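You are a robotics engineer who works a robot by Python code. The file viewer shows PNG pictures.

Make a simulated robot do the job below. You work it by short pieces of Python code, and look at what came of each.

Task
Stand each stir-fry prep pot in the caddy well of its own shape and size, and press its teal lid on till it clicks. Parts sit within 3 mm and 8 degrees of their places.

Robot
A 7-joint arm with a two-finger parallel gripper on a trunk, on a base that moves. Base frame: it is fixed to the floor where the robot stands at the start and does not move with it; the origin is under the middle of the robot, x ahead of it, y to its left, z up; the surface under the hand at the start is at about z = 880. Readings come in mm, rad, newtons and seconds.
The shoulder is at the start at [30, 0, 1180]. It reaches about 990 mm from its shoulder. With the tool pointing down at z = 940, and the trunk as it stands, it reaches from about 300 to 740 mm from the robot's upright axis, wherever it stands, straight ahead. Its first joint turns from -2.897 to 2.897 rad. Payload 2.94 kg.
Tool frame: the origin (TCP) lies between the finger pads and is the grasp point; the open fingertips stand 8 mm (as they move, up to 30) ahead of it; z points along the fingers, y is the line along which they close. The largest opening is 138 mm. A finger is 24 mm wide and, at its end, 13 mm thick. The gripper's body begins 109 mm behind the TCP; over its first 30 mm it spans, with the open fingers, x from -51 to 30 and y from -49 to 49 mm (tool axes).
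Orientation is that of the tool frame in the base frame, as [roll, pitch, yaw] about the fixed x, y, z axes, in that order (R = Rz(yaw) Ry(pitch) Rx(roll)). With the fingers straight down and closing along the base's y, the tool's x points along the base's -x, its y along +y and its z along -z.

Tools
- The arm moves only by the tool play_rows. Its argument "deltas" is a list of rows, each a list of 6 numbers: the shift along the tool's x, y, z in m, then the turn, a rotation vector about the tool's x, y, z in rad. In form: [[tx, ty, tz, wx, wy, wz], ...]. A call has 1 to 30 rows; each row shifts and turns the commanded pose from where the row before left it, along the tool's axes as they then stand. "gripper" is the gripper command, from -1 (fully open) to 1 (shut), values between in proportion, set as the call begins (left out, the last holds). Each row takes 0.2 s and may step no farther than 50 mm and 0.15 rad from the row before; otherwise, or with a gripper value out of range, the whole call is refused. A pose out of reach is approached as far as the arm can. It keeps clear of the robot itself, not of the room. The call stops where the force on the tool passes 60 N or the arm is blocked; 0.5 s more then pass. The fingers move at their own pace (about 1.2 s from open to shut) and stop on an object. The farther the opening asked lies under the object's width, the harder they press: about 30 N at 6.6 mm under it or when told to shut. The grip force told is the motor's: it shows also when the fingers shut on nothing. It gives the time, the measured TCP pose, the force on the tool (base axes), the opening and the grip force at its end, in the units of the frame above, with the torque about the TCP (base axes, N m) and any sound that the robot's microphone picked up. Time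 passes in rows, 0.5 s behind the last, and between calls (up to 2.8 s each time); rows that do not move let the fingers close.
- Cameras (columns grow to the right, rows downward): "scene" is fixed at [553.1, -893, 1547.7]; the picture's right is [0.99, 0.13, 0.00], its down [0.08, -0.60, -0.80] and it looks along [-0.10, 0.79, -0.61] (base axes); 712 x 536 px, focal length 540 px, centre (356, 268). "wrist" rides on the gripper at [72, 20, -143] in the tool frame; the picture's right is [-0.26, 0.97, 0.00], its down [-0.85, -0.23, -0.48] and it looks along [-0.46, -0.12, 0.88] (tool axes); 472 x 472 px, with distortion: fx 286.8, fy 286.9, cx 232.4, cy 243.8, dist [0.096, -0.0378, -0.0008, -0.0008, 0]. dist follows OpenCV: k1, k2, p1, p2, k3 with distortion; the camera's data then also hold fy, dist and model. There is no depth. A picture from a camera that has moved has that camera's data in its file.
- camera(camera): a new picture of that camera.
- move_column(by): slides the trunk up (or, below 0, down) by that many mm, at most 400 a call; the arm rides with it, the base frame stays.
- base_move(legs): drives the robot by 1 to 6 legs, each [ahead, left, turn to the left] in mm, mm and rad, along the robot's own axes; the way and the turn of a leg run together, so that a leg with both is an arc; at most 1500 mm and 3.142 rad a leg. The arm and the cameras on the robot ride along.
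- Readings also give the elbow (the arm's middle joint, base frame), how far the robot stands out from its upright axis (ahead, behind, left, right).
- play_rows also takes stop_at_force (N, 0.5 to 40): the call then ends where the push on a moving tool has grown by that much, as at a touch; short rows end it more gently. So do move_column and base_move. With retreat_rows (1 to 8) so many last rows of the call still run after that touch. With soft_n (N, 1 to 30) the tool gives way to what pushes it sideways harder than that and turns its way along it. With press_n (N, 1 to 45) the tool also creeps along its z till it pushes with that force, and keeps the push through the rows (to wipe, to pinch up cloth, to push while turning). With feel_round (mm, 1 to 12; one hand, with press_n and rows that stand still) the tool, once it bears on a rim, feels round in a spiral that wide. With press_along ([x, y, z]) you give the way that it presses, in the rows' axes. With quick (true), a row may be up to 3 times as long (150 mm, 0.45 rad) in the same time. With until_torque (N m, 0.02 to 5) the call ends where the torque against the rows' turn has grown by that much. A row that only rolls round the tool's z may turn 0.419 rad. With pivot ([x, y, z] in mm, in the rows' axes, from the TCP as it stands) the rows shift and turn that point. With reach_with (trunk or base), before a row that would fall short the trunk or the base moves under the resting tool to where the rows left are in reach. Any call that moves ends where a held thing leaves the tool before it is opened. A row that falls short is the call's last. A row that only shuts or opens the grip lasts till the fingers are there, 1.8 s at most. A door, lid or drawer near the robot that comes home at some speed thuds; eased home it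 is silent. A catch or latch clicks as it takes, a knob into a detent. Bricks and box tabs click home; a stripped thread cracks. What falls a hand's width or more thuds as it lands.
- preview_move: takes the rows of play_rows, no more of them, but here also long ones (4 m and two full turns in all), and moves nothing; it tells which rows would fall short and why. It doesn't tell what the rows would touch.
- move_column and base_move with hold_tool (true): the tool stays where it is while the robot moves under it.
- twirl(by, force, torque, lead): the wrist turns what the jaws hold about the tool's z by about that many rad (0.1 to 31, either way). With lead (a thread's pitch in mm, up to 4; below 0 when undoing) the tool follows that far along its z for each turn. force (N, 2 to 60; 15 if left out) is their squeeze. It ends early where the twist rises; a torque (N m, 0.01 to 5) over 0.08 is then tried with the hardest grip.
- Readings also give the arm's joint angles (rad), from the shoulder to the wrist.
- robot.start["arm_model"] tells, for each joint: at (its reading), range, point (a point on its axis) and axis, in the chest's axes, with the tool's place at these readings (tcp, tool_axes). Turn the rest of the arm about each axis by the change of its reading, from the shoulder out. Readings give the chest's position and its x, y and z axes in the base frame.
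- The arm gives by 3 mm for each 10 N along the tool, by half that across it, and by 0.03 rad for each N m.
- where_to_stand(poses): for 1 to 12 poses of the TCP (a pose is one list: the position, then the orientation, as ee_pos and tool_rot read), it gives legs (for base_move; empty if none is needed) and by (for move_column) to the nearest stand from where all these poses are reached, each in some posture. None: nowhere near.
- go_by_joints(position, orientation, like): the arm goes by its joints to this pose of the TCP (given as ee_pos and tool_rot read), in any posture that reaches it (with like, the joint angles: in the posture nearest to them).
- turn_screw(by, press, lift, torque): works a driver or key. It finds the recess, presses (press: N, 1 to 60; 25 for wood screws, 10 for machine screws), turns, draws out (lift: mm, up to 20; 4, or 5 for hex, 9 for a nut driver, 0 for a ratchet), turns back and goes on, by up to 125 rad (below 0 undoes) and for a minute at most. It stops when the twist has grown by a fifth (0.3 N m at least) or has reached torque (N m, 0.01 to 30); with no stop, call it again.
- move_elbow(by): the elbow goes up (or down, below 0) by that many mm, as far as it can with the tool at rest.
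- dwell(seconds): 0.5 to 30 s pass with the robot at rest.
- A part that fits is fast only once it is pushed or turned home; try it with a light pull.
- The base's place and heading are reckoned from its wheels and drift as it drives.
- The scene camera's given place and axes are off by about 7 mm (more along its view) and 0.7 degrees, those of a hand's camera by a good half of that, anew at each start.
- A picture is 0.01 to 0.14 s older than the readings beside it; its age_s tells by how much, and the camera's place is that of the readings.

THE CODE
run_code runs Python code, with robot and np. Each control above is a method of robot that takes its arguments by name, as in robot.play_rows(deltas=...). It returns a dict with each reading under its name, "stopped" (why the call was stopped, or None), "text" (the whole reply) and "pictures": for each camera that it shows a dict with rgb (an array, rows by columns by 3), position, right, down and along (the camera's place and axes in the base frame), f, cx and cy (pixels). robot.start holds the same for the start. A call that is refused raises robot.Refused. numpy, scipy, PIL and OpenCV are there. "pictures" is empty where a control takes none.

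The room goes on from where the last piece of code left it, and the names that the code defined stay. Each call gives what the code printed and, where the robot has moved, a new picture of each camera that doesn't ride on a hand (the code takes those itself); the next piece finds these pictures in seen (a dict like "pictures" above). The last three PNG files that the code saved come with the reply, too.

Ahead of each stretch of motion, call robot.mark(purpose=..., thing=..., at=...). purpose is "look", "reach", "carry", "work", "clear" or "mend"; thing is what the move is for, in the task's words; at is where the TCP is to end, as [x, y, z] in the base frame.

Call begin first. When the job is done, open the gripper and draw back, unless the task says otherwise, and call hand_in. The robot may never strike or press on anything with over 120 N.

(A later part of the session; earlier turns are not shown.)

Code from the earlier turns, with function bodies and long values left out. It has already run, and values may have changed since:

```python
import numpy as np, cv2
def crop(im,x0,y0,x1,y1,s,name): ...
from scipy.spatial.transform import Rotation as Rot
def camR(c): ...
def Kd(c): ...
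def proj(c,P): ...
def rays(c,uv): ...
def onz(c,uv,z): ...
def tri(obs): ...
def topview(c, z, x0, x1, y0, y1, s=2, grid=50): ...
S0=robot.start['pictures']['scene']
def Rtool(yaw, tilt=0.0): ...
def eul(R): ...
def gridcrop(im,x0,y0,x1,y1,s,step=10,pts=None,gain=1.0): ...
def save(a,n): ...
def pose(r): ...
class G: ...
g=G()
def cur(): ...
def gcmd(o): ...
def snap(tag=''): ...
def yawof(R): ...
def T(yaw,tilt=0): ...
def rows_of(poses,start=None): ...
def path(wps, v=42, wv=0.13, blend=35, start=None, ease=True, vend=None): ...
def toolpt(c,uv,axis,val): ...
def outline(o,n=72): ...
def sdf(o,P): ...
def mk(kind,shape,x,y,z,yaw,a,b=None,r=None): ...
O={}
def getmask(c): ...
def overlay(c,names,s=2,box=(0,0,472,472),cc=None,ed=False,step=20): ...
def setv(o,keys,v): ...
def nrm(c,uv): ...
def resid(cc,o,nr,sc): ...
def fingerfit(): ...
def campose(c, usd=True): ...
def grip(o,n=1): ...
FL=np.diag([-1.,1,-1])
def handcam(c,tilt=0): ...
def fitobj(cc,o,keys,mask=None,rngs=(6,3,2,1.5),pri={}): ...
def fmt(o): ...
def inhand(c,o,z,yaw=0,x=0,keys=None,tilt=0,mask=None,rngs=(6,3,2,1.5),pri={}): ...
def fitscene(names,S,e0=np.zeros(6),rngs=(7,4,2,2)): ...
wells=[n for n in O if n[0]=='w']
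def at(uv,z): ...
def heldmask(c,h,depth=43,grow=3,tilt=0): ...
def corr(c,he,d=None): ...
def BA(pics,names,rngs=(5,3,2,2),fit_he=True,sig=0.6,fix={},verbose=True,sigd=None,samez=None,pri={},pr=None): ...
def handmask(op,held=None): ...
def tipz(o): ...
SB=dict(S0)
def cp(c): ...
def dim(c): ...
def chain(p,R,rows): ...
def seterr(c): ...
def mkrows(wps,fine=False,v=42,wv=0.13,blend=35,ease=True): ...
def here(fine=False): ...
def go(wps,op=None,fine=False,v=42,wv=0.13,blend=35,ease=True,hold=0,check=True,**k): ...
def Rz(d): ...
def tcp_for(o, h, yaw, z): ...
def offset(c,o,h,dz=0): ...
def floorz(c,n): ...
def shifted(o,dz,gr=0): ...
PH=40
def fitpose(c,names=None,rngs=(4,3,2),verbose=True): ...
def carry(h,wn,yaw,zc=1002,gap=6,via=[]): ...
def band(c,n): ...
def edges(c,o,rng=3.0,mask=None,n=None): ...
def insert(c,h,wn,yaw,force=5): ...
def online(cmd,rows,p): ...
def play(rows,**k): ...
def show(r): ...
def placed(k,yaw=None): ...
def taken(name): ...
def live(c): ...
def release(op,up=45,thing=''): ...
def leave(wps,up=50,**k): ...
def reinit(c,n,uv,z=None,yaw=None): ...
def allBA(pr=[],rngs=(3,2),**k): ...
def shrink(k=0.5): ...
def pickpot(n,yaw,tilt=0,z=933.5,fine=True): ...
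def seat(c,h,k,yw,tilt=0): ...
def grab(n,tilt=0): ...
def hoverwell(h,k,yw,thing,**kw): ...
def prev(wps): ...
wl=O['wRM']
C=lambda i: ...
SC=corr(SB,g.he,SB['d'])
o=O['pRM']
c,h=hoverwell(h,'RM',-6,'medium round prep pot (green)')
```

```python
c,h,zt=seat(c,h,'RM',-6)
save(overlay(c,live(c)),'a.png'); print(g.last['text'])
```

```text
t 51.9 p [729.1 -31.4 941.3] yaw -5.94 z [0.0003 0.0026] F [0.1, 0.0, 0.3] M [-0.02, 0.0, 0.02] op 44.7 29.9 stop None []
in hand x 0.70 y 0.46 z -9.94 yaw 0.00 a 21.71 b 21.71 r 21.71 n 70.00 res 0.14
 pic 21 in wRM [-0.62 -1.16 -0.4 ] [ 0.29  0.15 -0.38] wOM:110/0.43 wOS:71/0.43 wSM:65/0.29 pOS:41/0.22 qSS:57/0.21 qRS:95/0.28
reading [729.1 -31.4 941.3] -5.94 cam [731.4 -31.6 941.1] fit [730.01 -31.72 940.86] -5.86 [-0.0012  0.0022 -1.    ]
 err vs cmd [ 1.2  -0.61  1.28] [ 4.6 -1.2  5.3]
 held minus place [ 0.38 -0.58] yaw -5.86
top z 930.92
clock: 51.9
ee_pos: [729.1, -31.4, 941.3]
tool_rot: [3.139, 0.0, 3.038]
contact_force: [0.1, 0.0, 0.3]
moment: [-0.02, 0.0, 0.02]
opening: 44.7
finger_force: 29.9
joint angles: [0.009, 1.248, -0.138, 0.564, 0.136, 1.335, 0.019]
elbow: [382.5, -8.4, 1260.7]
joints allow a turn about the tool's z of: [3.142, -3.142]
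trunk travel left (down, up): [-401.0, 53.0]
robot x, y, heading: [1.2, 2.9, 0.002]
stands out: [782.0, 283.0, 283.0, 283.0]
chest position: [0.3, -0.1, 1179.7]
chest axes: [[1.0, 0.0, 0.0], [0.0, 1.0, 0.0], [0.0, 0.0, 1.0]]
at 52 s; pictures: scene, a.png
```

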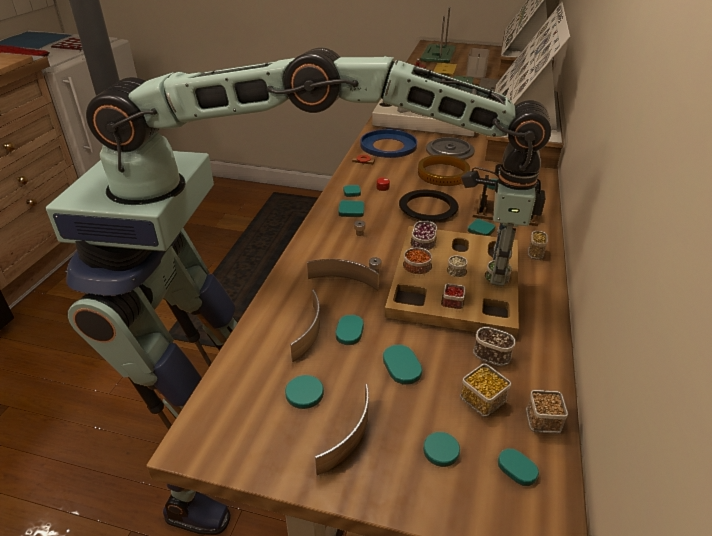

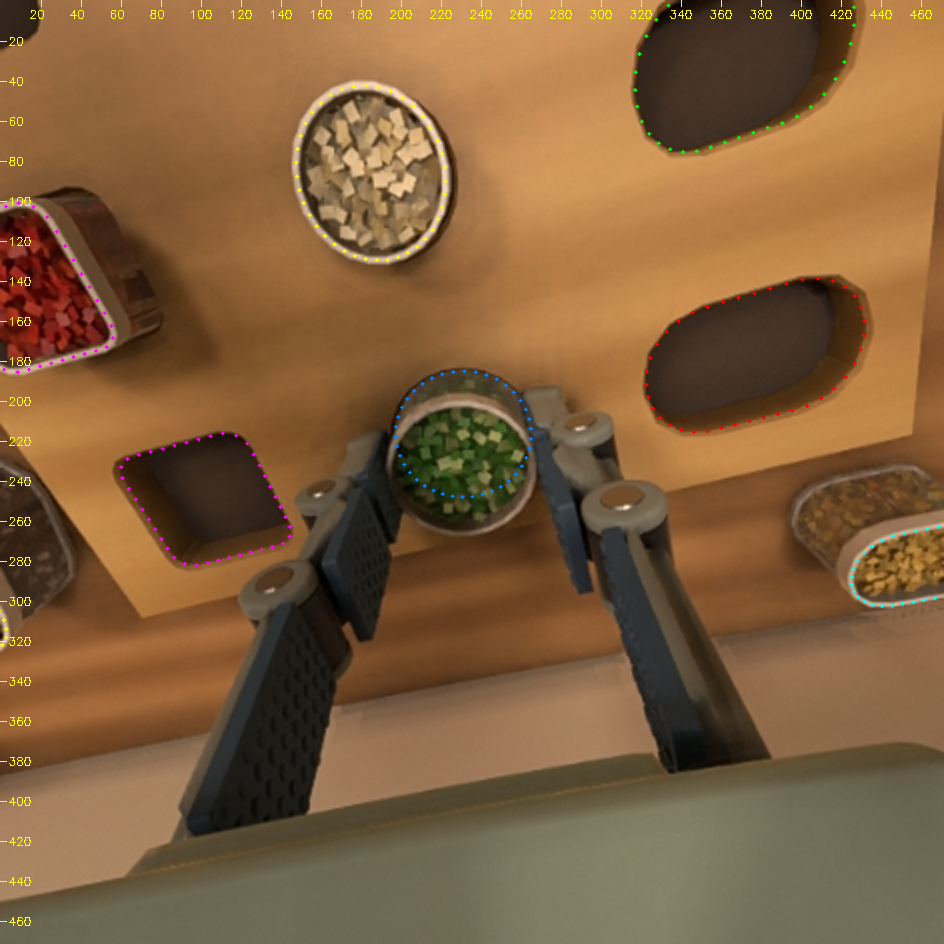

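```python
for z in(908,940,1000):
    for d in(740,745,750,755,760,770):
        t=prev([((d,0,z),T(-6))])
        if g.okprev not in t: print(z,d,t); break
# the rack beside the small round lid
print('rack foot',onz(SC,[(473,215),(537.5,224),(537,209)],884))
for uv,ft in[((486.5,175.5),(481.5,210)),((504,177.5),(498.5,212)),((520,180),(514.5,214)),((538,181),(531,216.5))]:
    f=onz(SC,ft,886)[0]; zs=np.arange(900,1050,5); P=np.array([onz(SC,uv,z)[0] for z in zs]); k=np.argmin(np.abs(P[:,1]-f[1]-25)); print(f,P[k])
print('knob',onz(SC,(501,170),895),'lid',onz(SC,(494,182.7),889))
def ps(p,y): return list(map(float,p))+eul(T(y))
print(robot.where_to_stand(poses=[ps((826,101,933),-97),ps((777,-345,933),3),ps((730,-432,908),-41),ps((757,398,908),0),ps((410,222,908),5),ps((464,-193,908),-92)])['text'])
print(robot.where_to_stand(poses=[ps((826,101,933),-97),ps((777,-345,933),3),ps((730,-432,908),-41),ps((410,222,908),5),ps((464,-193,908),-92)])['text'])
save(gridcrop(S0['rgb'],455,140,570,250,9,gain=1.5),'a.png')
```

```text
908 750 would fall short: row 1 (row 1: the arm is stretched; short by 13.0 mm and 0.0 rad; no clear posture reaches the last pose from here; it does with the base 100.0 mm ahead and 0.0 to the left; it does with the tool turned by [-0.035, -0.262, 0.0] rad about the base axes; with reach_with the robot looks for a place from which the rows are in reach)
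940 745 would fall short: row 1 (row 1: the arm is stretched; short by 4.0 mm and 0.0 rad; the last pose is in reach with the trunk moved by 50.0 mm; with reach_with the robot looks for a place from which the rows are in reach)
1000 740 would fall short: row 1 (row 1: the arm is stretched; short by 6.0 mm and 0.0 rad; the last pose is in reach with the trunk moved by 50.0 mm; with reach_with the robot looks for a place from which the rows are in reach)
rack foot [[699.13589395 232.40293505 884.        ]
 [845.06624447 213.31709483 884.        ]
 [853.26941352 282.59886521 884.        ]]
[719.87286375 255.17515291 886.        ] [721.15353353 279.40436059 965.        ]
[759.4591789  251.57793338 886.        ] [760.88315842 275.12605646 965.        ]
[796.28574787 247.67857463 886.        ] [796.43396768 267.86921126 965.        ]
[833.60853561 241.68161734 886.        ] [837.0403207  268.88964396 965.        ]
knob [[781.01784919 458.03348869 895.        ]] lid [[758.93961594 394.10387969 889.        ]]
legs: None
by: None
legs: None
by: None
at 52 s; pictures: scene, a.png
```

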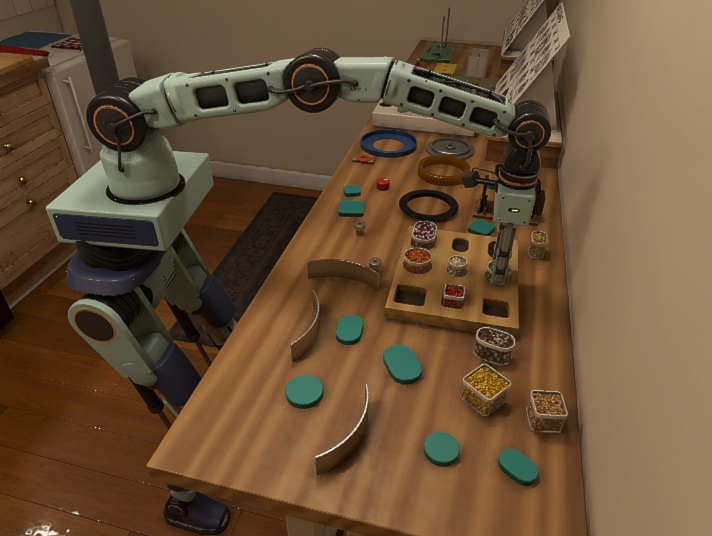

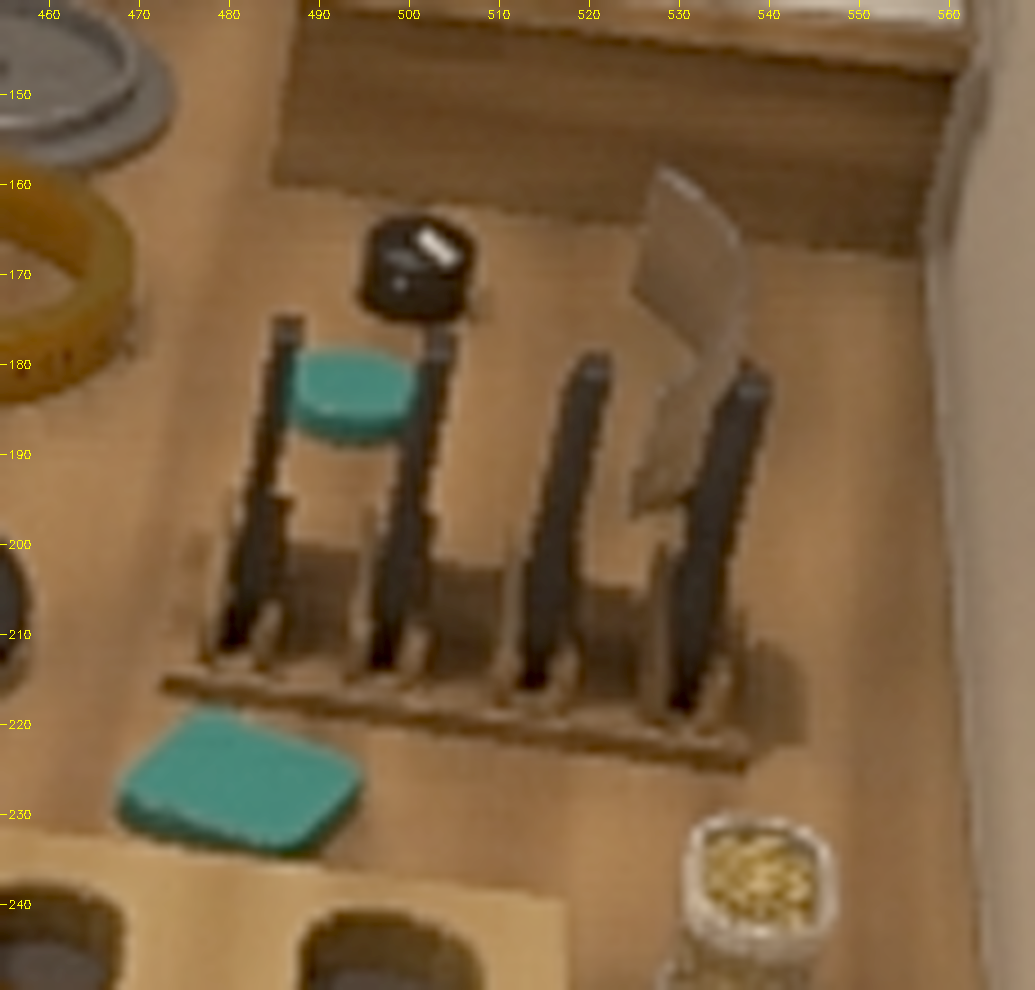

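```python
placed('RM'); release(66,thing='medium round prep pot (green)')
robot.mark(purpose='reach',thing='small oblong prep pot (ginger)',at=[826,101,934])
r=leave([((722,0,1010),T(-6,3))],up=45); c=snap('before step'); allBA(['qRM','pOS','pSM']); seterr(c)
r=robot.base_move(legs=[[123,-53,-0.12]],hold_tool=True); g.last=r; print(r['text']); g.stand=1; g.cmd=cur()
c=snap('after step'); save(overlay(c,live(c)),'a.png')
```

```text
t 52.5 p [729.1 -31.3 941.3] yaw -5.94 z [0.0003 0.0026] F [-0.3, 0.0, 0.9] M [0.01, -0.01, -0.02] op 65.5 0.1 stop None ['mean force: [0.29, 0.3, -0.22]']
t 53.7 p [ 7.2050e+02 -1.0000e-01  1.0109e+03] yaw -5.99 z [ 0.0499 -0.0036] F [-0.3, -0.3, -0.3] M [0.02, -0.05, 0.0] op 65.5 0.1 stop None []
he [ 1.81 -0.1  -3.03] [ 5.99 -3.12  6.9 ] +- [0.23 0.5  0.89] [0.55 0.55 0.54]
 pic 22 before step [ 0.25  0.23 -0.95] [ 0.24 -0.47  0.44] wOM:54/0.30 wOS:80/0.31 wSL:33/0.10 wSM:58/0.12 pOM:33/0.16 pOS:21/0.14 lSM:78/0.57 qRL:26/0.18 qSS:68/0.09 qRS:63/0.12 qRM:49/0.08
qRM x 730.68(0.46) y -31.10(0.38) z 931.09(1.45)
pOS x 825.96(0.33) y 100.98(0.31) z 920.50(1.01) yaw 83.21(0.50) a 24.49(0.14) b 15.20(0.09) r 14.39(0.38)
pSM x 777.57(0.39) y -345.21(0.41) z 920.42(1.01) yaw 3.50(0.64) a 21.99(0.12) r 6.63(0.67)
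reading [ 7.2050e+02 -1.0000e-01  1.0109e+03] -5.99 cam [ 7.2290e+02 -7.0000e-01  1.0102e+03] fit [ 7.22640e+02 -3.90000e-01  1.01108e+03] -5.92 [ 0.0514 -0.0025 -0.9987]
 err vs cmd [ 1.14 -0.89  1.08] [ 1.6 -1.8  2.4]
clock: 57.0
ee_pos: [720.9, 1.6, 1011.1]
tool_rot: [3.138, 0.05, 3.039]
contact_force: [-0.6, 0.6, 0.2]
moment: [0.0, 0.0, 0.0]
opening: 65.7
finger_force: 0.1
joint angles: [-0.337, 0.67, -0.155, 1.475, 0.11, 0.956, 0.141]
elbow: [396.5, -11.5, 1443.8]
trunk travel left (down, up): [-400.0, 53.0]
robot x, y, heading: [122.8, -58.9, -0.117]
stands out: [636.0, 283.0, 283.0, 283.0]
chest position: [118.5, -57.4, 1180.3]
chest axes: [[0.9931, -0.1173, 0.0002], [0.1173, 0.9931, 0.0], [-0.0002, 0.0001, 1.0]]
at 57 s; pictures: scene, a.png
```

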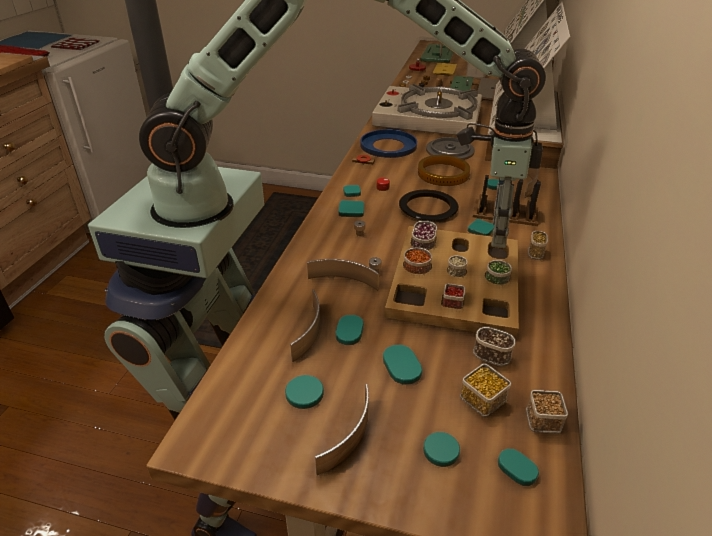

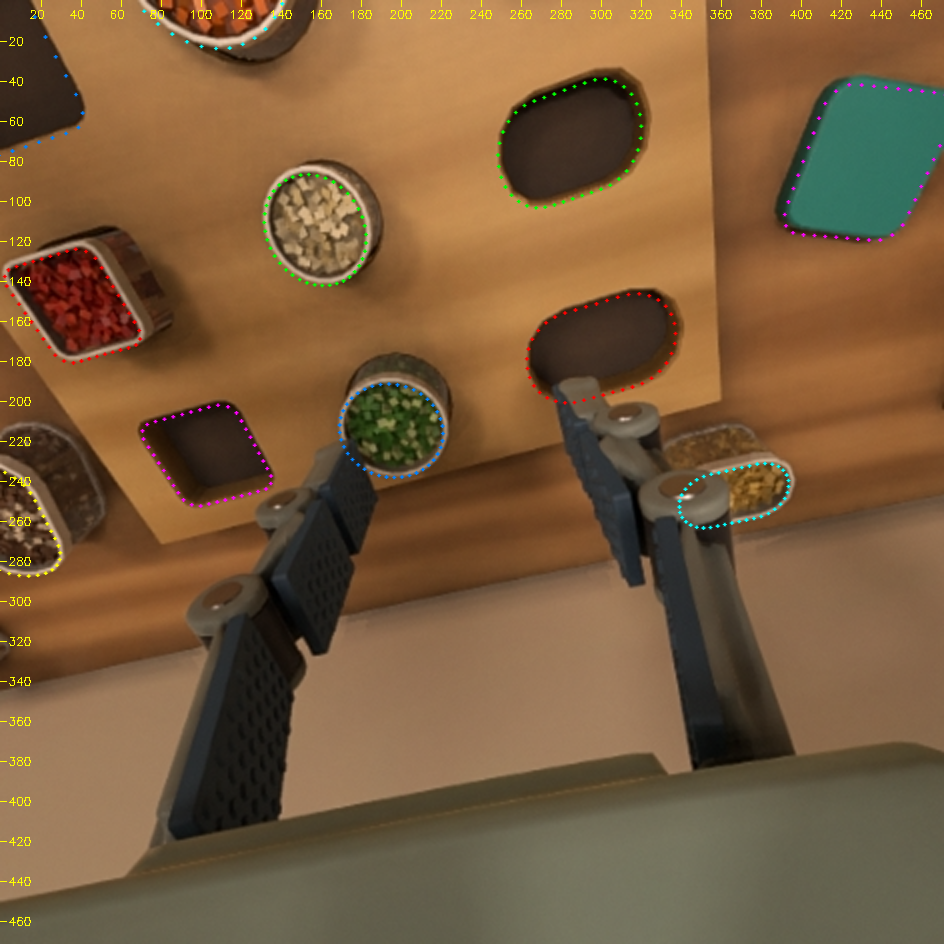

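```python
np.set_printoptions(suppress=True)
def register(verbose=True):
    P=[q for q in g.pics if q['stand']==g.stand and 'd' in q and not q.get('nofit')]
    A=[];b=[]; c0=np.mean([q['position'] for q in P],axis=0)
    for q in P:
        Rm=camR(q).T; dp=Rm@q['d'][:3]; dr=Rm@q['d'][3:]; u=q['position']-c0
        A+=[[1/.6,0,0,-u[1]/.6],[0,1/.6,0,u[0]/.6],[0,0,1/.6,0],[0,0,0,1/.0012]]; b+=[dp[0]/.6,dp[1]/.6,dp[2]/.6,dr[2]/.0012]
    A+=[[0,0,1/.5,0]]; b+=[0]
    x=np.linalg.lstsq(np.array(A),np.array(b),rcond=None)[0]
    M=Rot.from_euler('z',-x[3]).as_matrix(); f=lambda p:c0+M@(np.array(p)-c0-x[:3])
    for o in O.values():
        o['x'],o['y'],o['z']=f([o['x'],o['y'],o['z']]); o['yaw']-=np.degrees(x[3])*(o['shape']!='ro')
    for q in g.pics+[SB]:
        if q['stand']!=g.stand:
            q['position']=f(q['position'])
            for k in('right','down','along'): q[k]=M@q[k]
            if 'p' in q: q['p']=f(q['p']); q['R']=M@q['R']
        elif 'd' in q and not q.get('nofit'):
            Rm=camR(q); q['d']=q['d']+np.r_[Rm@(f(q['position'])-q['position']),Rm@np.array([0,0,-x[3]])]
    if verbose: print('register',np.round(x[:3],2),'%.2f mrad'%(x[3]*1e3))
def allBA(pr=[],rngs=(3,2),nlast=None,**k):
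    BA([SB]+[q for q in g.pics if not q.get('nofit')],list(O),rngs=rngs,pr=pr,fix=g.fix,samez=[wells,[n for n in O if n[0]=='l'],[n for n in O if n[0]=='p']],**k)
    if g.stand: register()
c['sigd']=np.array([5,5,5,.01,.01,.01]); fitpose(c,rngs=(6,4,3,2)); register(); c.pop('sigd')
allBA(['pOS','pSM','lSM']); seterr(c)
cc=corr(c,g.he,c['d']); zt0=O['pOS']['z']-40
print(onz(cc,[(0,342),(130,319),(240,298),(400,263),(470,248)],zt0), zt0)
save(overlay(c,live(c),3,(0,150,472,400)),'a.png')
```

```text
pic 23 after step [-1.04  1.31  1.01] [ 0.32 -0.8  -0.03] wOM:56/0.31 wOS:79/0.28 wSL:32/0.12 wSM:59/0.11 pOM:33/0.14 pOS:19/0.16 lSM:81/0.63 qRL:27/0.22 qSS:67/0.07 qRS:63/0.09 qRM:48/0.07
register [ 1.16 -1.56 -0.08] -0.38 mrad
he [ 1.8  -0.11 -3.06] [ 5.97 -3.06  6.88] +- [0.22 0.5  0.88] [0.54 0.54 0.53]
 pic 23 after step [-0.07 -0.08  0.05] [ 0.18 -0.29 -0.22] wOM:56/0.30 wOS:79/0.28 wSL:32/0.12 wSM:59/0.11 pOM:33/0.15 pOS:19/0.14 lSM:81/0.58 qRL:27/0.21 qSS:67/0.07 qRS:63/0.10 qRM:48/0.07
pOS x 824.81(0.33) y 102.66(0.30) z 920.59(1.00) yaw 83.19(0.48) a 24.48(0.13) b 15.20(0.09) r 14.35(0.36)
pSM x 776.58(0.38) y -343.59(0.40) z 920.51(1.00) yaw 3.53(0.64) a 21.99(0.12) r 6.63(0.67)
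lSM x 713.66(0.27) y 180.10(0.28) z 889.04(1.01) yaw -27.49(0.21) a 25.03(0.08) r 9.08(0.30)
register [-0.06 -0.05 -0.03] 0.04 mrad
reading [ 720.9    1.6 1011.1] -5.87 cam [ 721.8    2.5 1011.6] fit [ 721.72    2.51 1011.53] -5.93 [ 0.0513 -0.0001 -0.9987]
 err vs cmd [0.82 0.91 0.43] [ 1.5 -1.2 -1. ]
[[ 820.43413346 -351.75824879  880.62229066]
 [ 850.93939547 -183.90664985  880.62229066]
 [ 873.00076586  -42.30390864  880.62229066]
 [ 892.21622742  144.75510366  880.62229066]
 [ 899.36484615  215.12849862  880.62229066]] 880.6222906619101
at 57 s; pictures: a.png
```

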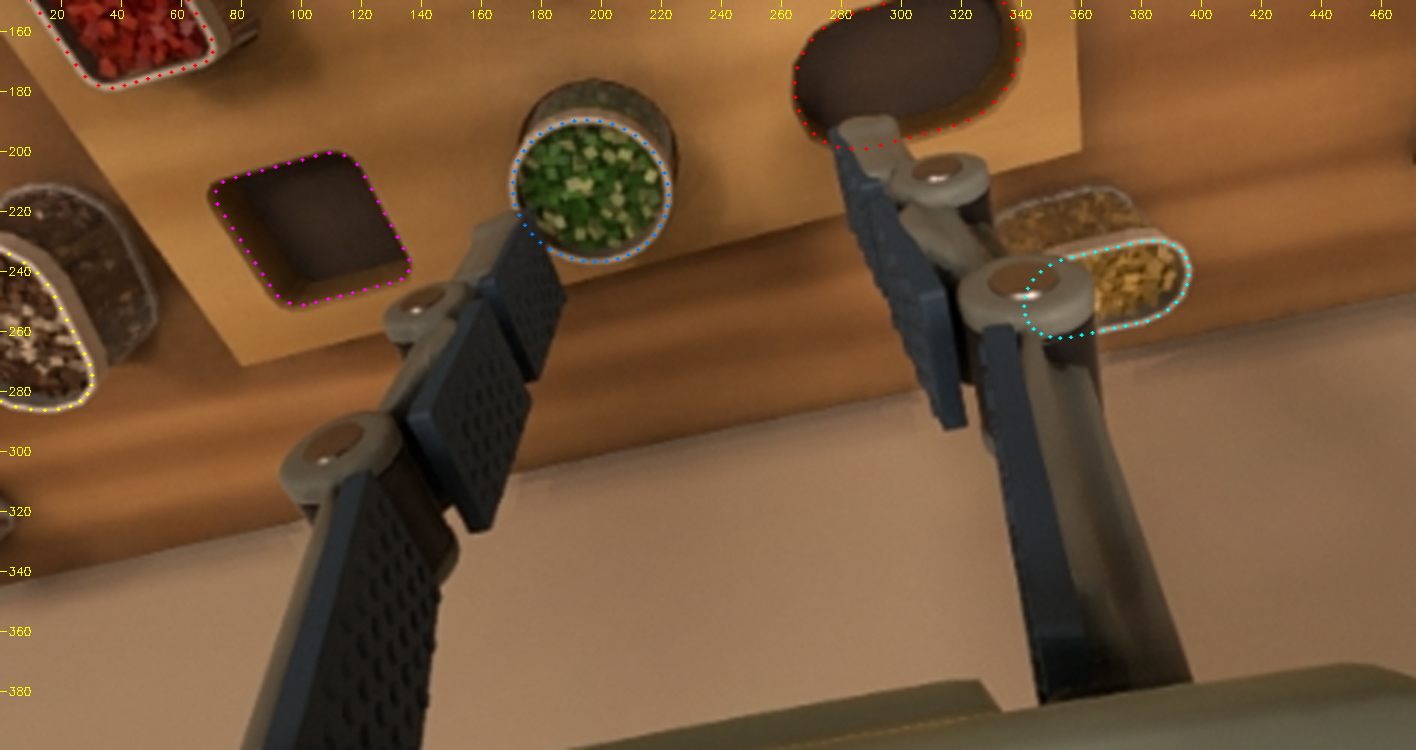

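```python
g.tilt=0
def Mt(t): return Rot.from_euler('y',-np.radians(t)).as_matrix()@FL
def offset(c,o,h,dz=0):
    p,R=campose(c); H=R@Mt(g.tilt).T; q=p+H@np.array([h['x'],h['y'],h['z']-dz])
    d=q[:2]-[o['x'],o['y']]; dy=(yawof(R)+h['yaw']-o['yaw']+45)%90-45
    print(' held minus place',np.round(d,2),'yaw %.2f'%dy,'z %.2f'%(q[2]+dz),'lean',np.round(H[:2,2]*1e3,1)); return d
def TT(yaw): return T(yaw,g.tilt)
def carry(h,wn,yaw,zc=1002,gap=6,via=[],back=0):
    wl=O[wn]; p,R=here(); q=tcp_for(wl,h,yaw,906.5+gap+PH-h['z'])
    return go([(np.r_[p[0]-back,p[1],zc],R)]+via+[(np.r_[q[:2],zc+6],TT(yaw)),(q,TT(yaw))],blend=28)
def insert(c,h,wn,yaw,force=5):
    p,R=campose(c); q=tcp_for(O[wn],h,yaw,0); zf=890.6+PH-h['z']; zm=906.5+1.5+PH-h['z']
    return go([(np.r_[q[:2],min(zm,p[2]-1)],TT(yaw)),(np.r_[q[:2],zf-2.0],TT(yaw))],fine=True,v=4.6,blend=1,ease=False,stop_at_force=force)
def seat(c,h,k,yw):
    r=insert(c,h,'w'+k,yw)
    c=snap('in w'+k); h=inhand(c,O['p'+k],h['z'],x=h['x'],yaw=h['yaw'],tilt=g.tilt); heldmask(c,h,tilt=g.tilt)
    fitpose(c); seterr(c); offset(c,O['w'+k],h); save(overlay(c,live(c)),'a.png'); return c,h
def grab(n,along=False):
    o=O[n]; r=grip(2*o['a' if along else 'b']+1.8-10); c=snap('grip '+n); h=inhand(c,o,-13,tilt=g.tilt,yaw=90*along,x=21*np.sin(np.radians(g.tilt))); heldmask(c,h,tilt=g.tilt)
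    save(overlay(c,[h],4,(110,120,360,350),cc=handcam(c,g.tilt)),'a.png')
    assert g.last['finger_force']>15 and abs(h['x'])<8 and abs(h['yaw']-90*along)<4
    return c,h
def hoverwell(h,k,yw,thing,**kw):
    robot.mark(purpose='carry',thing=thing,at=tcp_for(O['w'+k],h,yw,944).tolist())
    r=carry(h,'w'+k,yw,**kw); c=snap('hover w'+k); h=inhand(c,O['p'+k],h['z'],x=h['x'],yaw=h['yaw'],tilt=g.tilt); heldmask(c,h,tilt=g.tilt)
    allBA(['w'+k],rngs=(4,2)); seterr(c); offset(c,O['w'+k],h,PH)
    save(overlay(c,live(c)),'b.png'); return c,h
def potgrasp(o,yaw,z=934.5):
    f=Rz(yaw)[:,0]; return np.array([o['x'],o['y'],z])-21*np.sin(np.radians(g.tilt))*f
g.emean=(np.array([0.5,0.,0.3]),np.array([0,0,0.])*1e-3)
g.tilt=7; o=O['pOS']; yw=o['yaw']-90; q=potgrasp(o,yw)
robot.mark(purpose='reach',thing='small oblong prep pot (ginger)',at=q.tolist())
r=go([(q+[-6,0,58],TT(yw)),(q,TT(yw))],blend=25,v=36); taken('pOS')
c,h=grab('pOS',along=True)
```

```text
t 58.7 p [823.2 105.4 934.3] yaw -6.86 z [ 0.1188 -0.0149] F [-0.4, 0.1, 0.8] M [-0.02, 0.01, 0.01] op 64.9 0.2 stop None []
t 59.5 p [823.1 105.6 934.6] yaw -6.86 z [ 0.1188 -0.0149] F [0.5, 0.3, 0.2] M [0.01, -0.02, 0.02] op 50.2 26.8 stop None ['mean force: [0.11, -0.11, -0.06]']
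in hand x 1.59 y 0.39 z -14.37 yaw 90.44 a 24.48 b 15.20 r 14.35 n 64.00 res 0.25
at 60 s; pictures: scene, a.png
```

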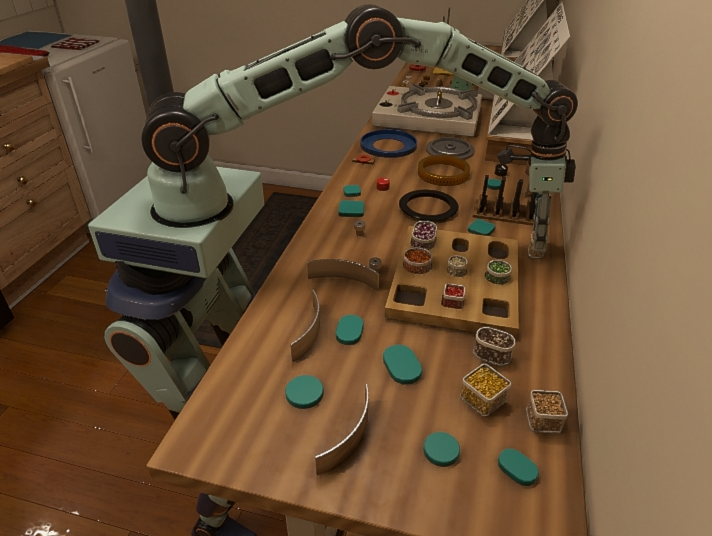

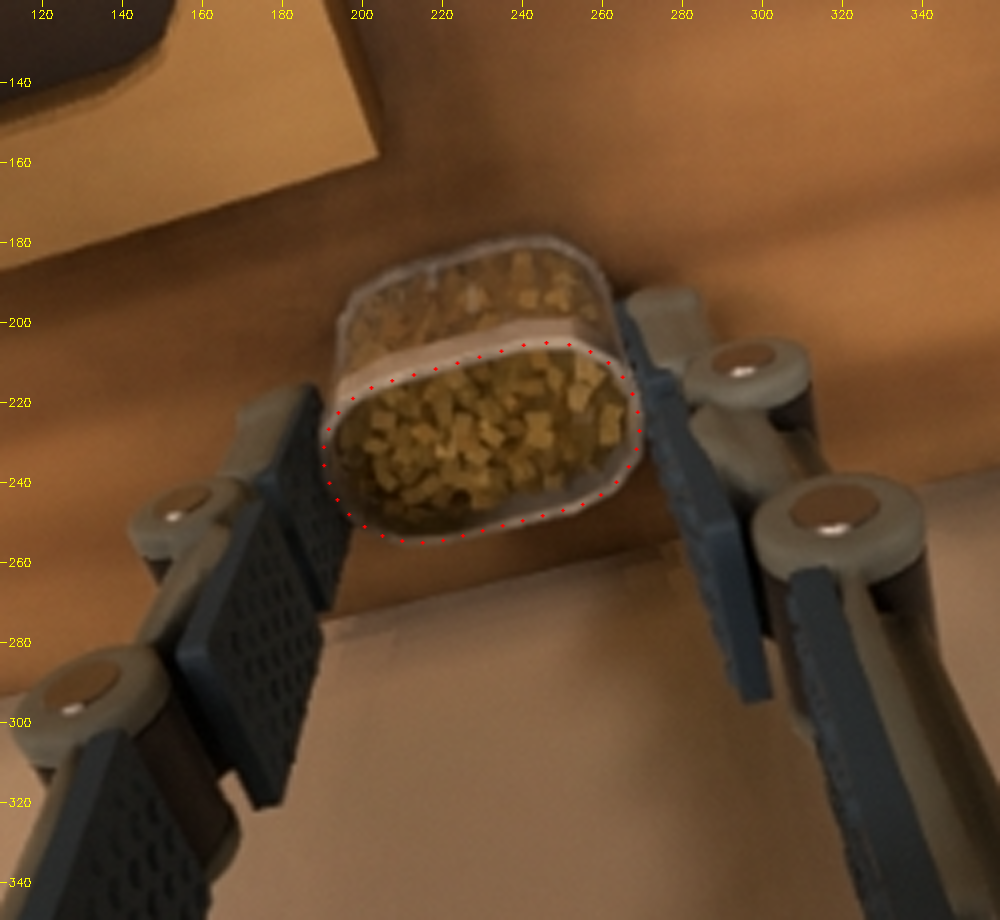

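```python
yw=O['wOS']['yaw']-h['yaw']
c,h=hoverwell(h,'OS',yw,'small oblong prep pot (ginger)',back=6,zc=995)
```

```text
t 61.5 p [659.5  71.5 967.3] yaw -6.39 z [ 0.121 -0.013] F [-0.4, -1.2, -0.9] M [-0.02, 0.0, 0.0] op 50.2 26.4 stop None []
in hand x 2.35 y 0.23 z -26.05 yaw 90.13 a 24.48 b 15.20 r 14.35 n 62.00 res 0.15
he [ 1.81  0.11 -3.58] [ 5.93 -3.07  6.8 ] +- [0.22 0.49 0.85] [0.53 0.52 0.51]
 pic 25 hover wOS [-0.25  0.49 -1.62] [-1.56 -0.79  0.4 ] wOM:50/0.24 wSM:54/0.32 lSM:84/0.56 qOL:110/0.66 qRL:68/0.18 qSS:16/0.06 qRS:47/0.10
wOS x 661.25(0.23) y 72.45(0.23) z 905.32(0.97) yaw 84.21(0.16) a 26.01(0.08) b 16.59(0.04) r 16.14(0.21)
register [-0.44 -0.25  0.37] -0.21 mrad
reading [659.5  71.5 967.3] -6.39 cam [660.5  71.4 965.3] fit [660.48  71.4  966.71] -6.28 [ 0.1209 -0.0103 -0.9926]
 err vs cmd [ 1.43 -0.73  0.15] [ 3.   0.2 -1.1]
 held minus place [ 1.12 -1.14] yaw -0.37 z 940.66 lean [ 0.2 -3. ]
at 61 s; pictures: scene, b.png
```

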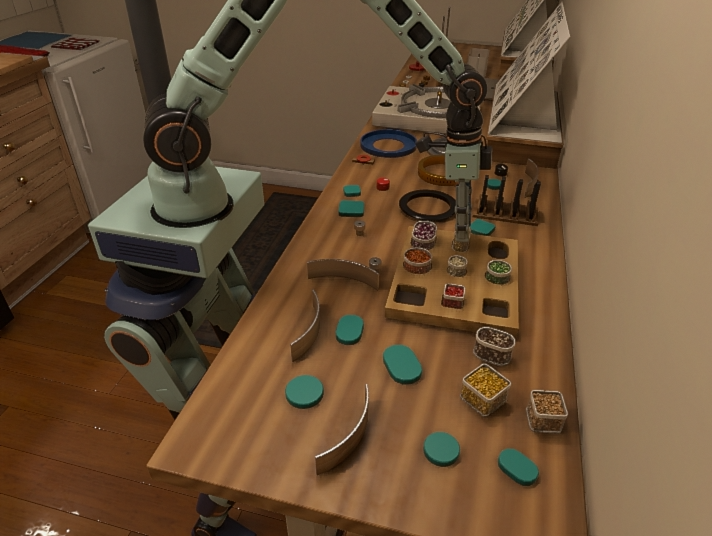

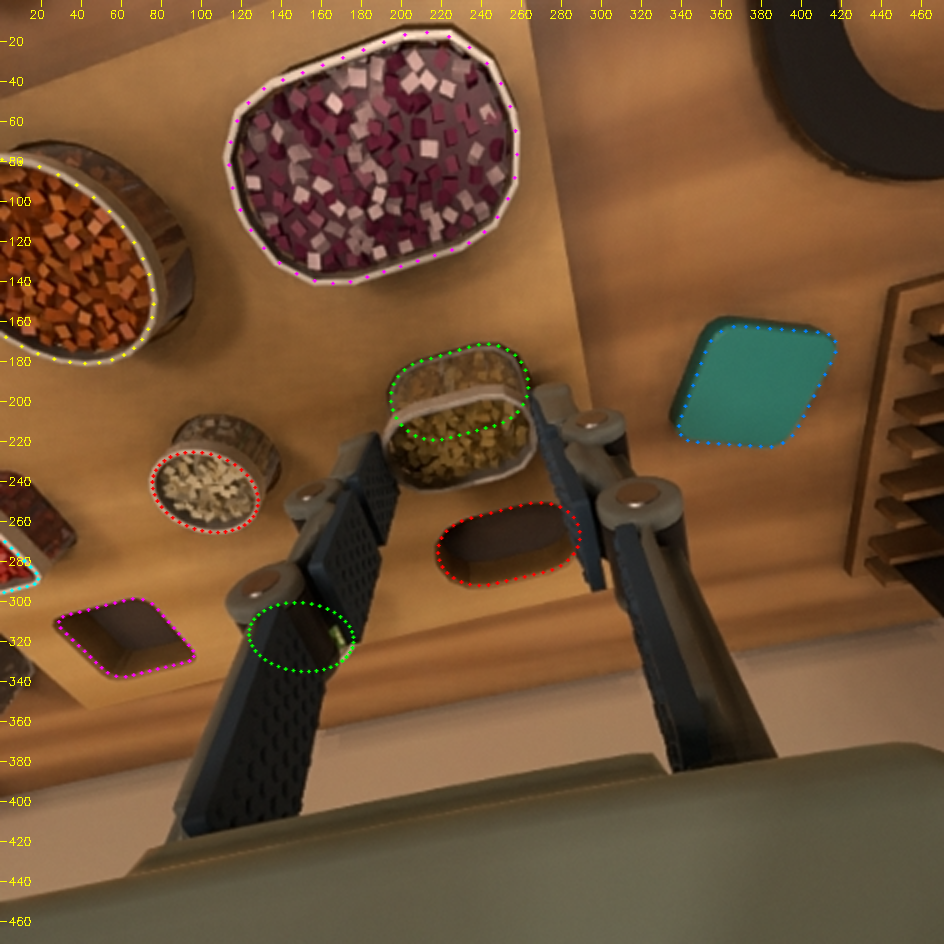

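```python
c,h=seat(c,h,'OS',O['wOS']['yaw']-h['yaw'])
```

```text
t 62.8 p [660.1  73.2 956.7] yaw -5.88 z [ 0.1262 -0.0205] F [-0.2, -2.6, 0.0] M [-0.12, -0.02, -0.01] op 50.2 26.1 stop stopped in row 3: the force on the tool changed by as much as was asked; the commanded pose now lies on the row's line, as far along as the tool got []
in hand x 2.40 y 0.24 z -25.72 yaw 90.16 a 24.48 b 15.20 r 14.35 n 62.00 res 0.15
 pic 26 in wOS [ 0.11 -0.44  1.2 ] [0.7  0.92 0.12] wOM:54/0.33 wSM:58/0.30 lSM:81/0.55 qOL:110/0.59 qRL:59/0.21 qRS:50/0.12
reading [660.1  73.2 956.7] -5.88 cam [660.   73.5 957.1] fit [660.3   73.72 955.77] -5.82 [ 0.1259 -0.0194 -0.9919]
 err vs cmd [ 2.4   0.28 -0.93] [-4.1 -4.4  0.4]
 held minus place [1.13 0.83] yaw 0.12 z 930.06 lean [-4.7  7.1]
at 63 s; pictures: scene, a.png
```

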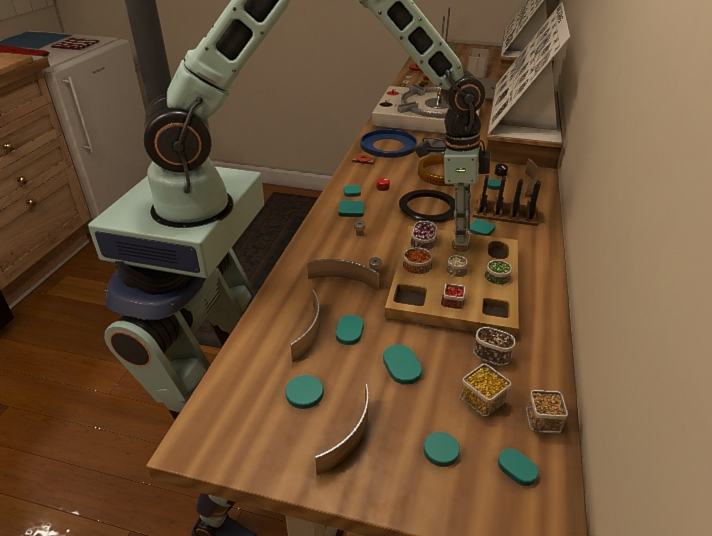

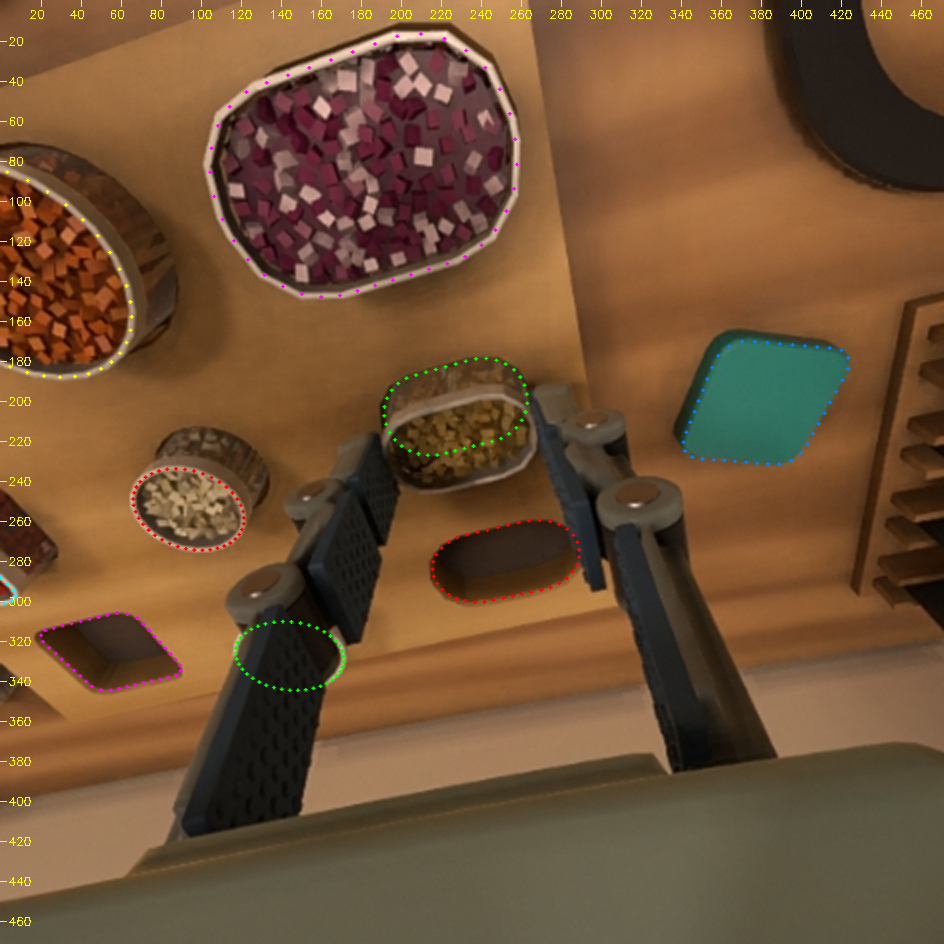

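```python
placed('OS'); release(57,thing='small oblong prep pot (ginger)')
g.emean=(np.array([1.2,0.,0.0]),np.array([0,-1,0.])*1e-3)
g.tilt=0; o=O['pOM']; yw=o['yaw']; q=potgrasp(o,yw,932.5)+[0,-1,0]
robot.mark(purpose='reach',thing='medium oblong prep pot (dark)',at=q.tolist())
r=leave([(np.r_[q[:2],995],TT(yw)),(np.r_[q[:2],965],TT(yw))],up=40); c=snap('hover pOM')
allBA(['pOM','pSL','pSM','lOS','lRM']); seterr(c)
save(overlay(c,live(c)),'a.png')
```

```text
t 63.5 p [659.5  75.2 956.1] yaw -5.82 z [ 0.1241 -0.0121] F [0.1, 0.2, 0.9] M [-0.03, 0.01, 0.0] op 56.5 0.1 stop None ['mean force: [0.57, -0.92, 0.46]']
t 66.1 p [ 710.7 -216.1  965. ] yaw -18.71 z [0.0011 0.0002] F [-0.6, 0.1, 0.1] M [0.01, -0.01, 0.02] op 56.5 0.0 stop None []
he [ 1.75  0.02 -3.26] [ 6.06 -2.89  6.84] +- [0.21 0.48 0.83] [0.5  0.5  0.49]
 pic 27 hover pOM [-0.22  0.72 -0.76] [-0.67  0.07  0.51] lOL:47/0.44 wSM:101/0.42 pOM:85/0.27 pSL:56/0.19 pSM:12/0.12 lOS:39/0.29 qSS:48/0.23
pOM x 710.54(0.28) y -216.41(0.28) z 920.42(0.95) yaw -18.85(0.31) a 30.75(0.15) b 19.17(0.08) r 18.38(0.36)
pSL x 690.19(0.31) y -313.67(0.31) z 920.34(0.95) yaw 46.88(0.25) a 26.39(0.07) r 6.02(0.44)
pSM x 777.23(0.36) y -343.21(0.36) z 920.31(0.95) yaw 3.40(0.57) a 22.02(0.10) r 6.53(0.60)
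lOS x 730.20(0.39) y -430.19(0.40) z 888.66(0.95) yaw -40.24(0.85) a 27.87(0.32) b 18.22(0.16) r 18.17(0.84)
lRM x 625.76(0.40) y -415.96(0.38) z 888.66(0.96) a 24.63(0.16)
register [-0.03 -0.09  0.1 ] -0.07 mrad
reading [ 710.7 -216.1  965. ] -18.71 cam [ 711.7 -215.9  963. ] fit [ 711.94 -216.15  963.94] -18.70 [ 0.0013  0.0015 -1.    ]
 err vs cmd [ 2.55  1.35 -1.06] [ 1.5 -2.3  1.5]
at 66 s; pictures: scene, a.png
```

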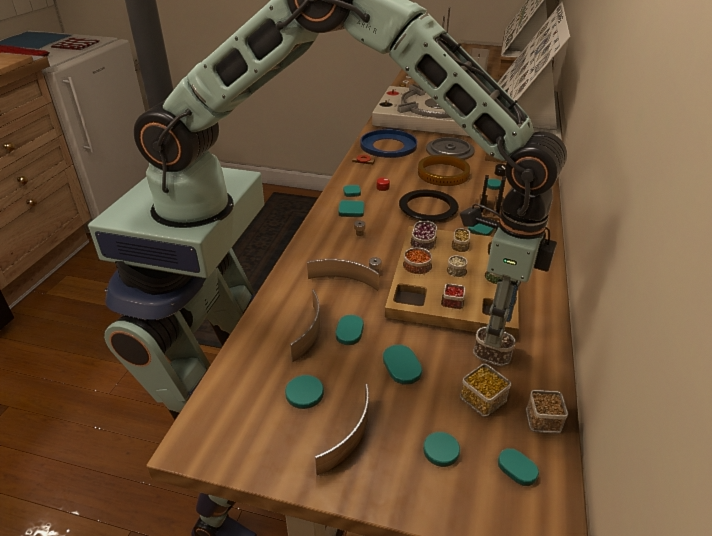

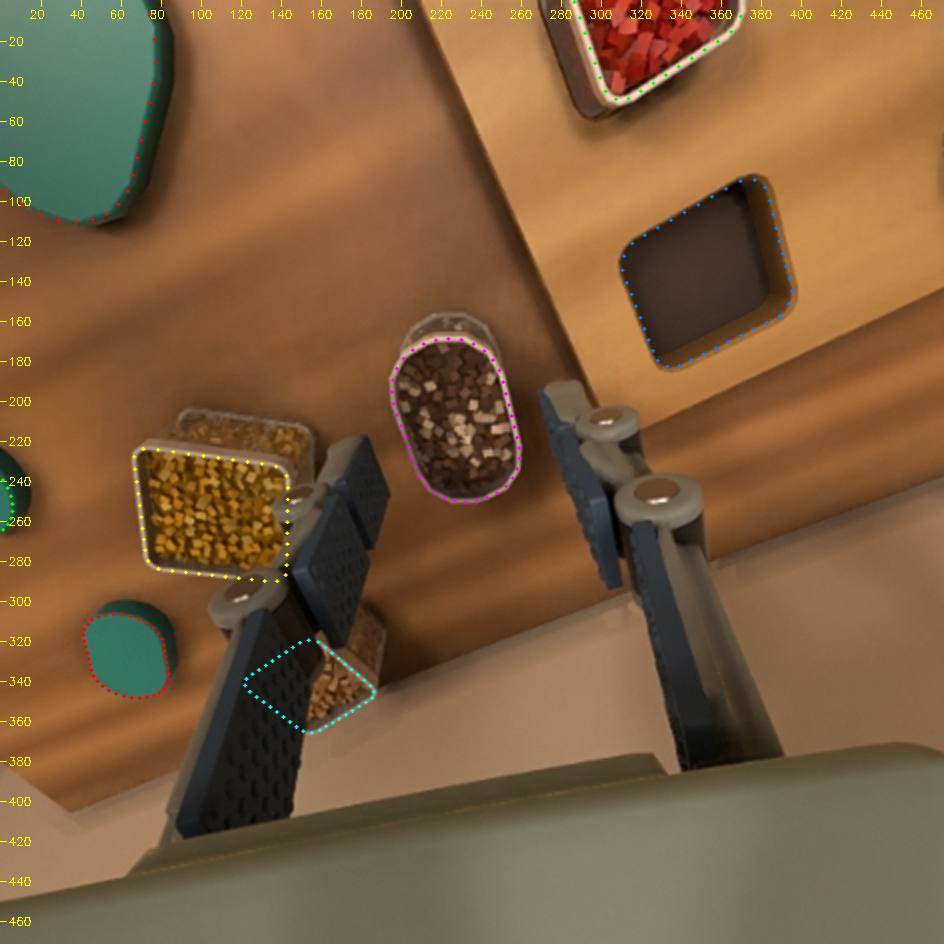

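```python
cc=corr(c,g.he,c['d']); E=onz(cc,[(297,190),(217,20)],906.8); print(E)
o=O['pOM']; yw=o['yaw']; q=potgrasp(o,yw,932.5)
n_=np.array([E[1,1]-E[0,1],E[0,0]-E[1,0],0]); n_/=np.linalg.norm(n_)
print('clear',[abs((q+Rz(yw)@np.array([sx*12,26+15,0])-E[0])@n_).round(1) for sx in(-1,1)])
shrink(0.7); r=go([(q,TT(yw))],fine=True,v=20,op=52); taken('pOM')
def grab(n,along=False):
    o=O[n]; r=grip(0); c=snap('grip '+n); h=inhand(c,o,-13,tilt=g.tilt,yaw=90*along,x=21*np.sin(np.radians(g.tilt))); heldmask(c,h,tilt=g.tilt)
    save(overlay(c,[h],4,(110,120,360,350),cc=handcam(c,g.tilt)),'a.png')
    assert g.last['finger_force']>15 and abs(h['x'])<8 and abs(h['yaw']-90*along)<4
    return c,h
c,h=grab('pOM')
yw=O['wOM']['yaw']-180-h['yaw']
c,h=hoverwell(h,'OM',yw,'medium oblong prep pot (dark)',zc=1005,gap=9)
```

```text
[[ 728.9291932  -168.59503328  906.8       ]
 [ 619.31759935 -160.46269407  906.8       ]]
clear [np.float64(6.2), np.float64(12.3)]
t 67.1 p [ 708.5 -214.9  933.5] yaw -18.71 z [0.0011 0.0002] F [-0.5, -0.3, 0.1] M [0.0, 0.05, 0.03] op 52.4 0.1 stop None []
t 68.1 p [ 708.5 -214.9  933.6] yaw -19.29 z [-0.0001  0.0028] F [-1.6, -1.2, -0.2] M [0.02, 0.0, 0.04] op 39.0 29.1 stop None ['mean force: [0.05, -0.02, -0.17]']
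in hand x 1.68 y 0.45 z -12.77 yaw -0.02 a 30.75 b 19.17 r 18.38 n 83.00 res 0.27
t 71.6 p [738.6  69.6 970.2] yaw -95.72 z [ 0.0044 -0.0024] F [0.3, 0.6, -1.3] M [0.0, 0.03, 0.01] op 39.0 29.7 stop None []
in hand x 2.02 y 0.35 z -13.29 yaw -0.04 a 30.75 b 19.17 r 18.38 n 86.00 res 0.25
he [ 1.78  0.   -3.1 ] [ 6.26 -2.94  6.75] +- [0.2  0.48 0.83] [0.48 0.47 0.47]
 pic 29 hover wOM [0.09 0.22 0.13] [ 0.4   0.09 -1.19] wSM:22/0.36 lSM:82/0.95 qOL:70/0.23 qRL:27/0.12 qRM:39/0.15 qOS:42/0.15
wOM x 739.38(0.22) y 64.96(0.22) z 904.47(0.95) yaw 84.22(0.15) a 32.23(0.07) b 20.52(0.05) r 19.86(0.20)
register [-0.03 -0.   -0.06] 0.00 mrad
reading [738.6  69.6 970.2] -95.72 cam [738.7  69.1 968.9] fit [738.76  68.83 968.9 ] -95.73 [ 0.004  -0.0007 -1.    ]
 err vs cmd [0.99 2.12 0.62] [-0.7 -5.   0.6]
 held minus place [-0.29  1.78] yaw 0.02 z 955.61 lean [-4.   0.7]
at 72 s; pictures: scene, a.png, b.png
```

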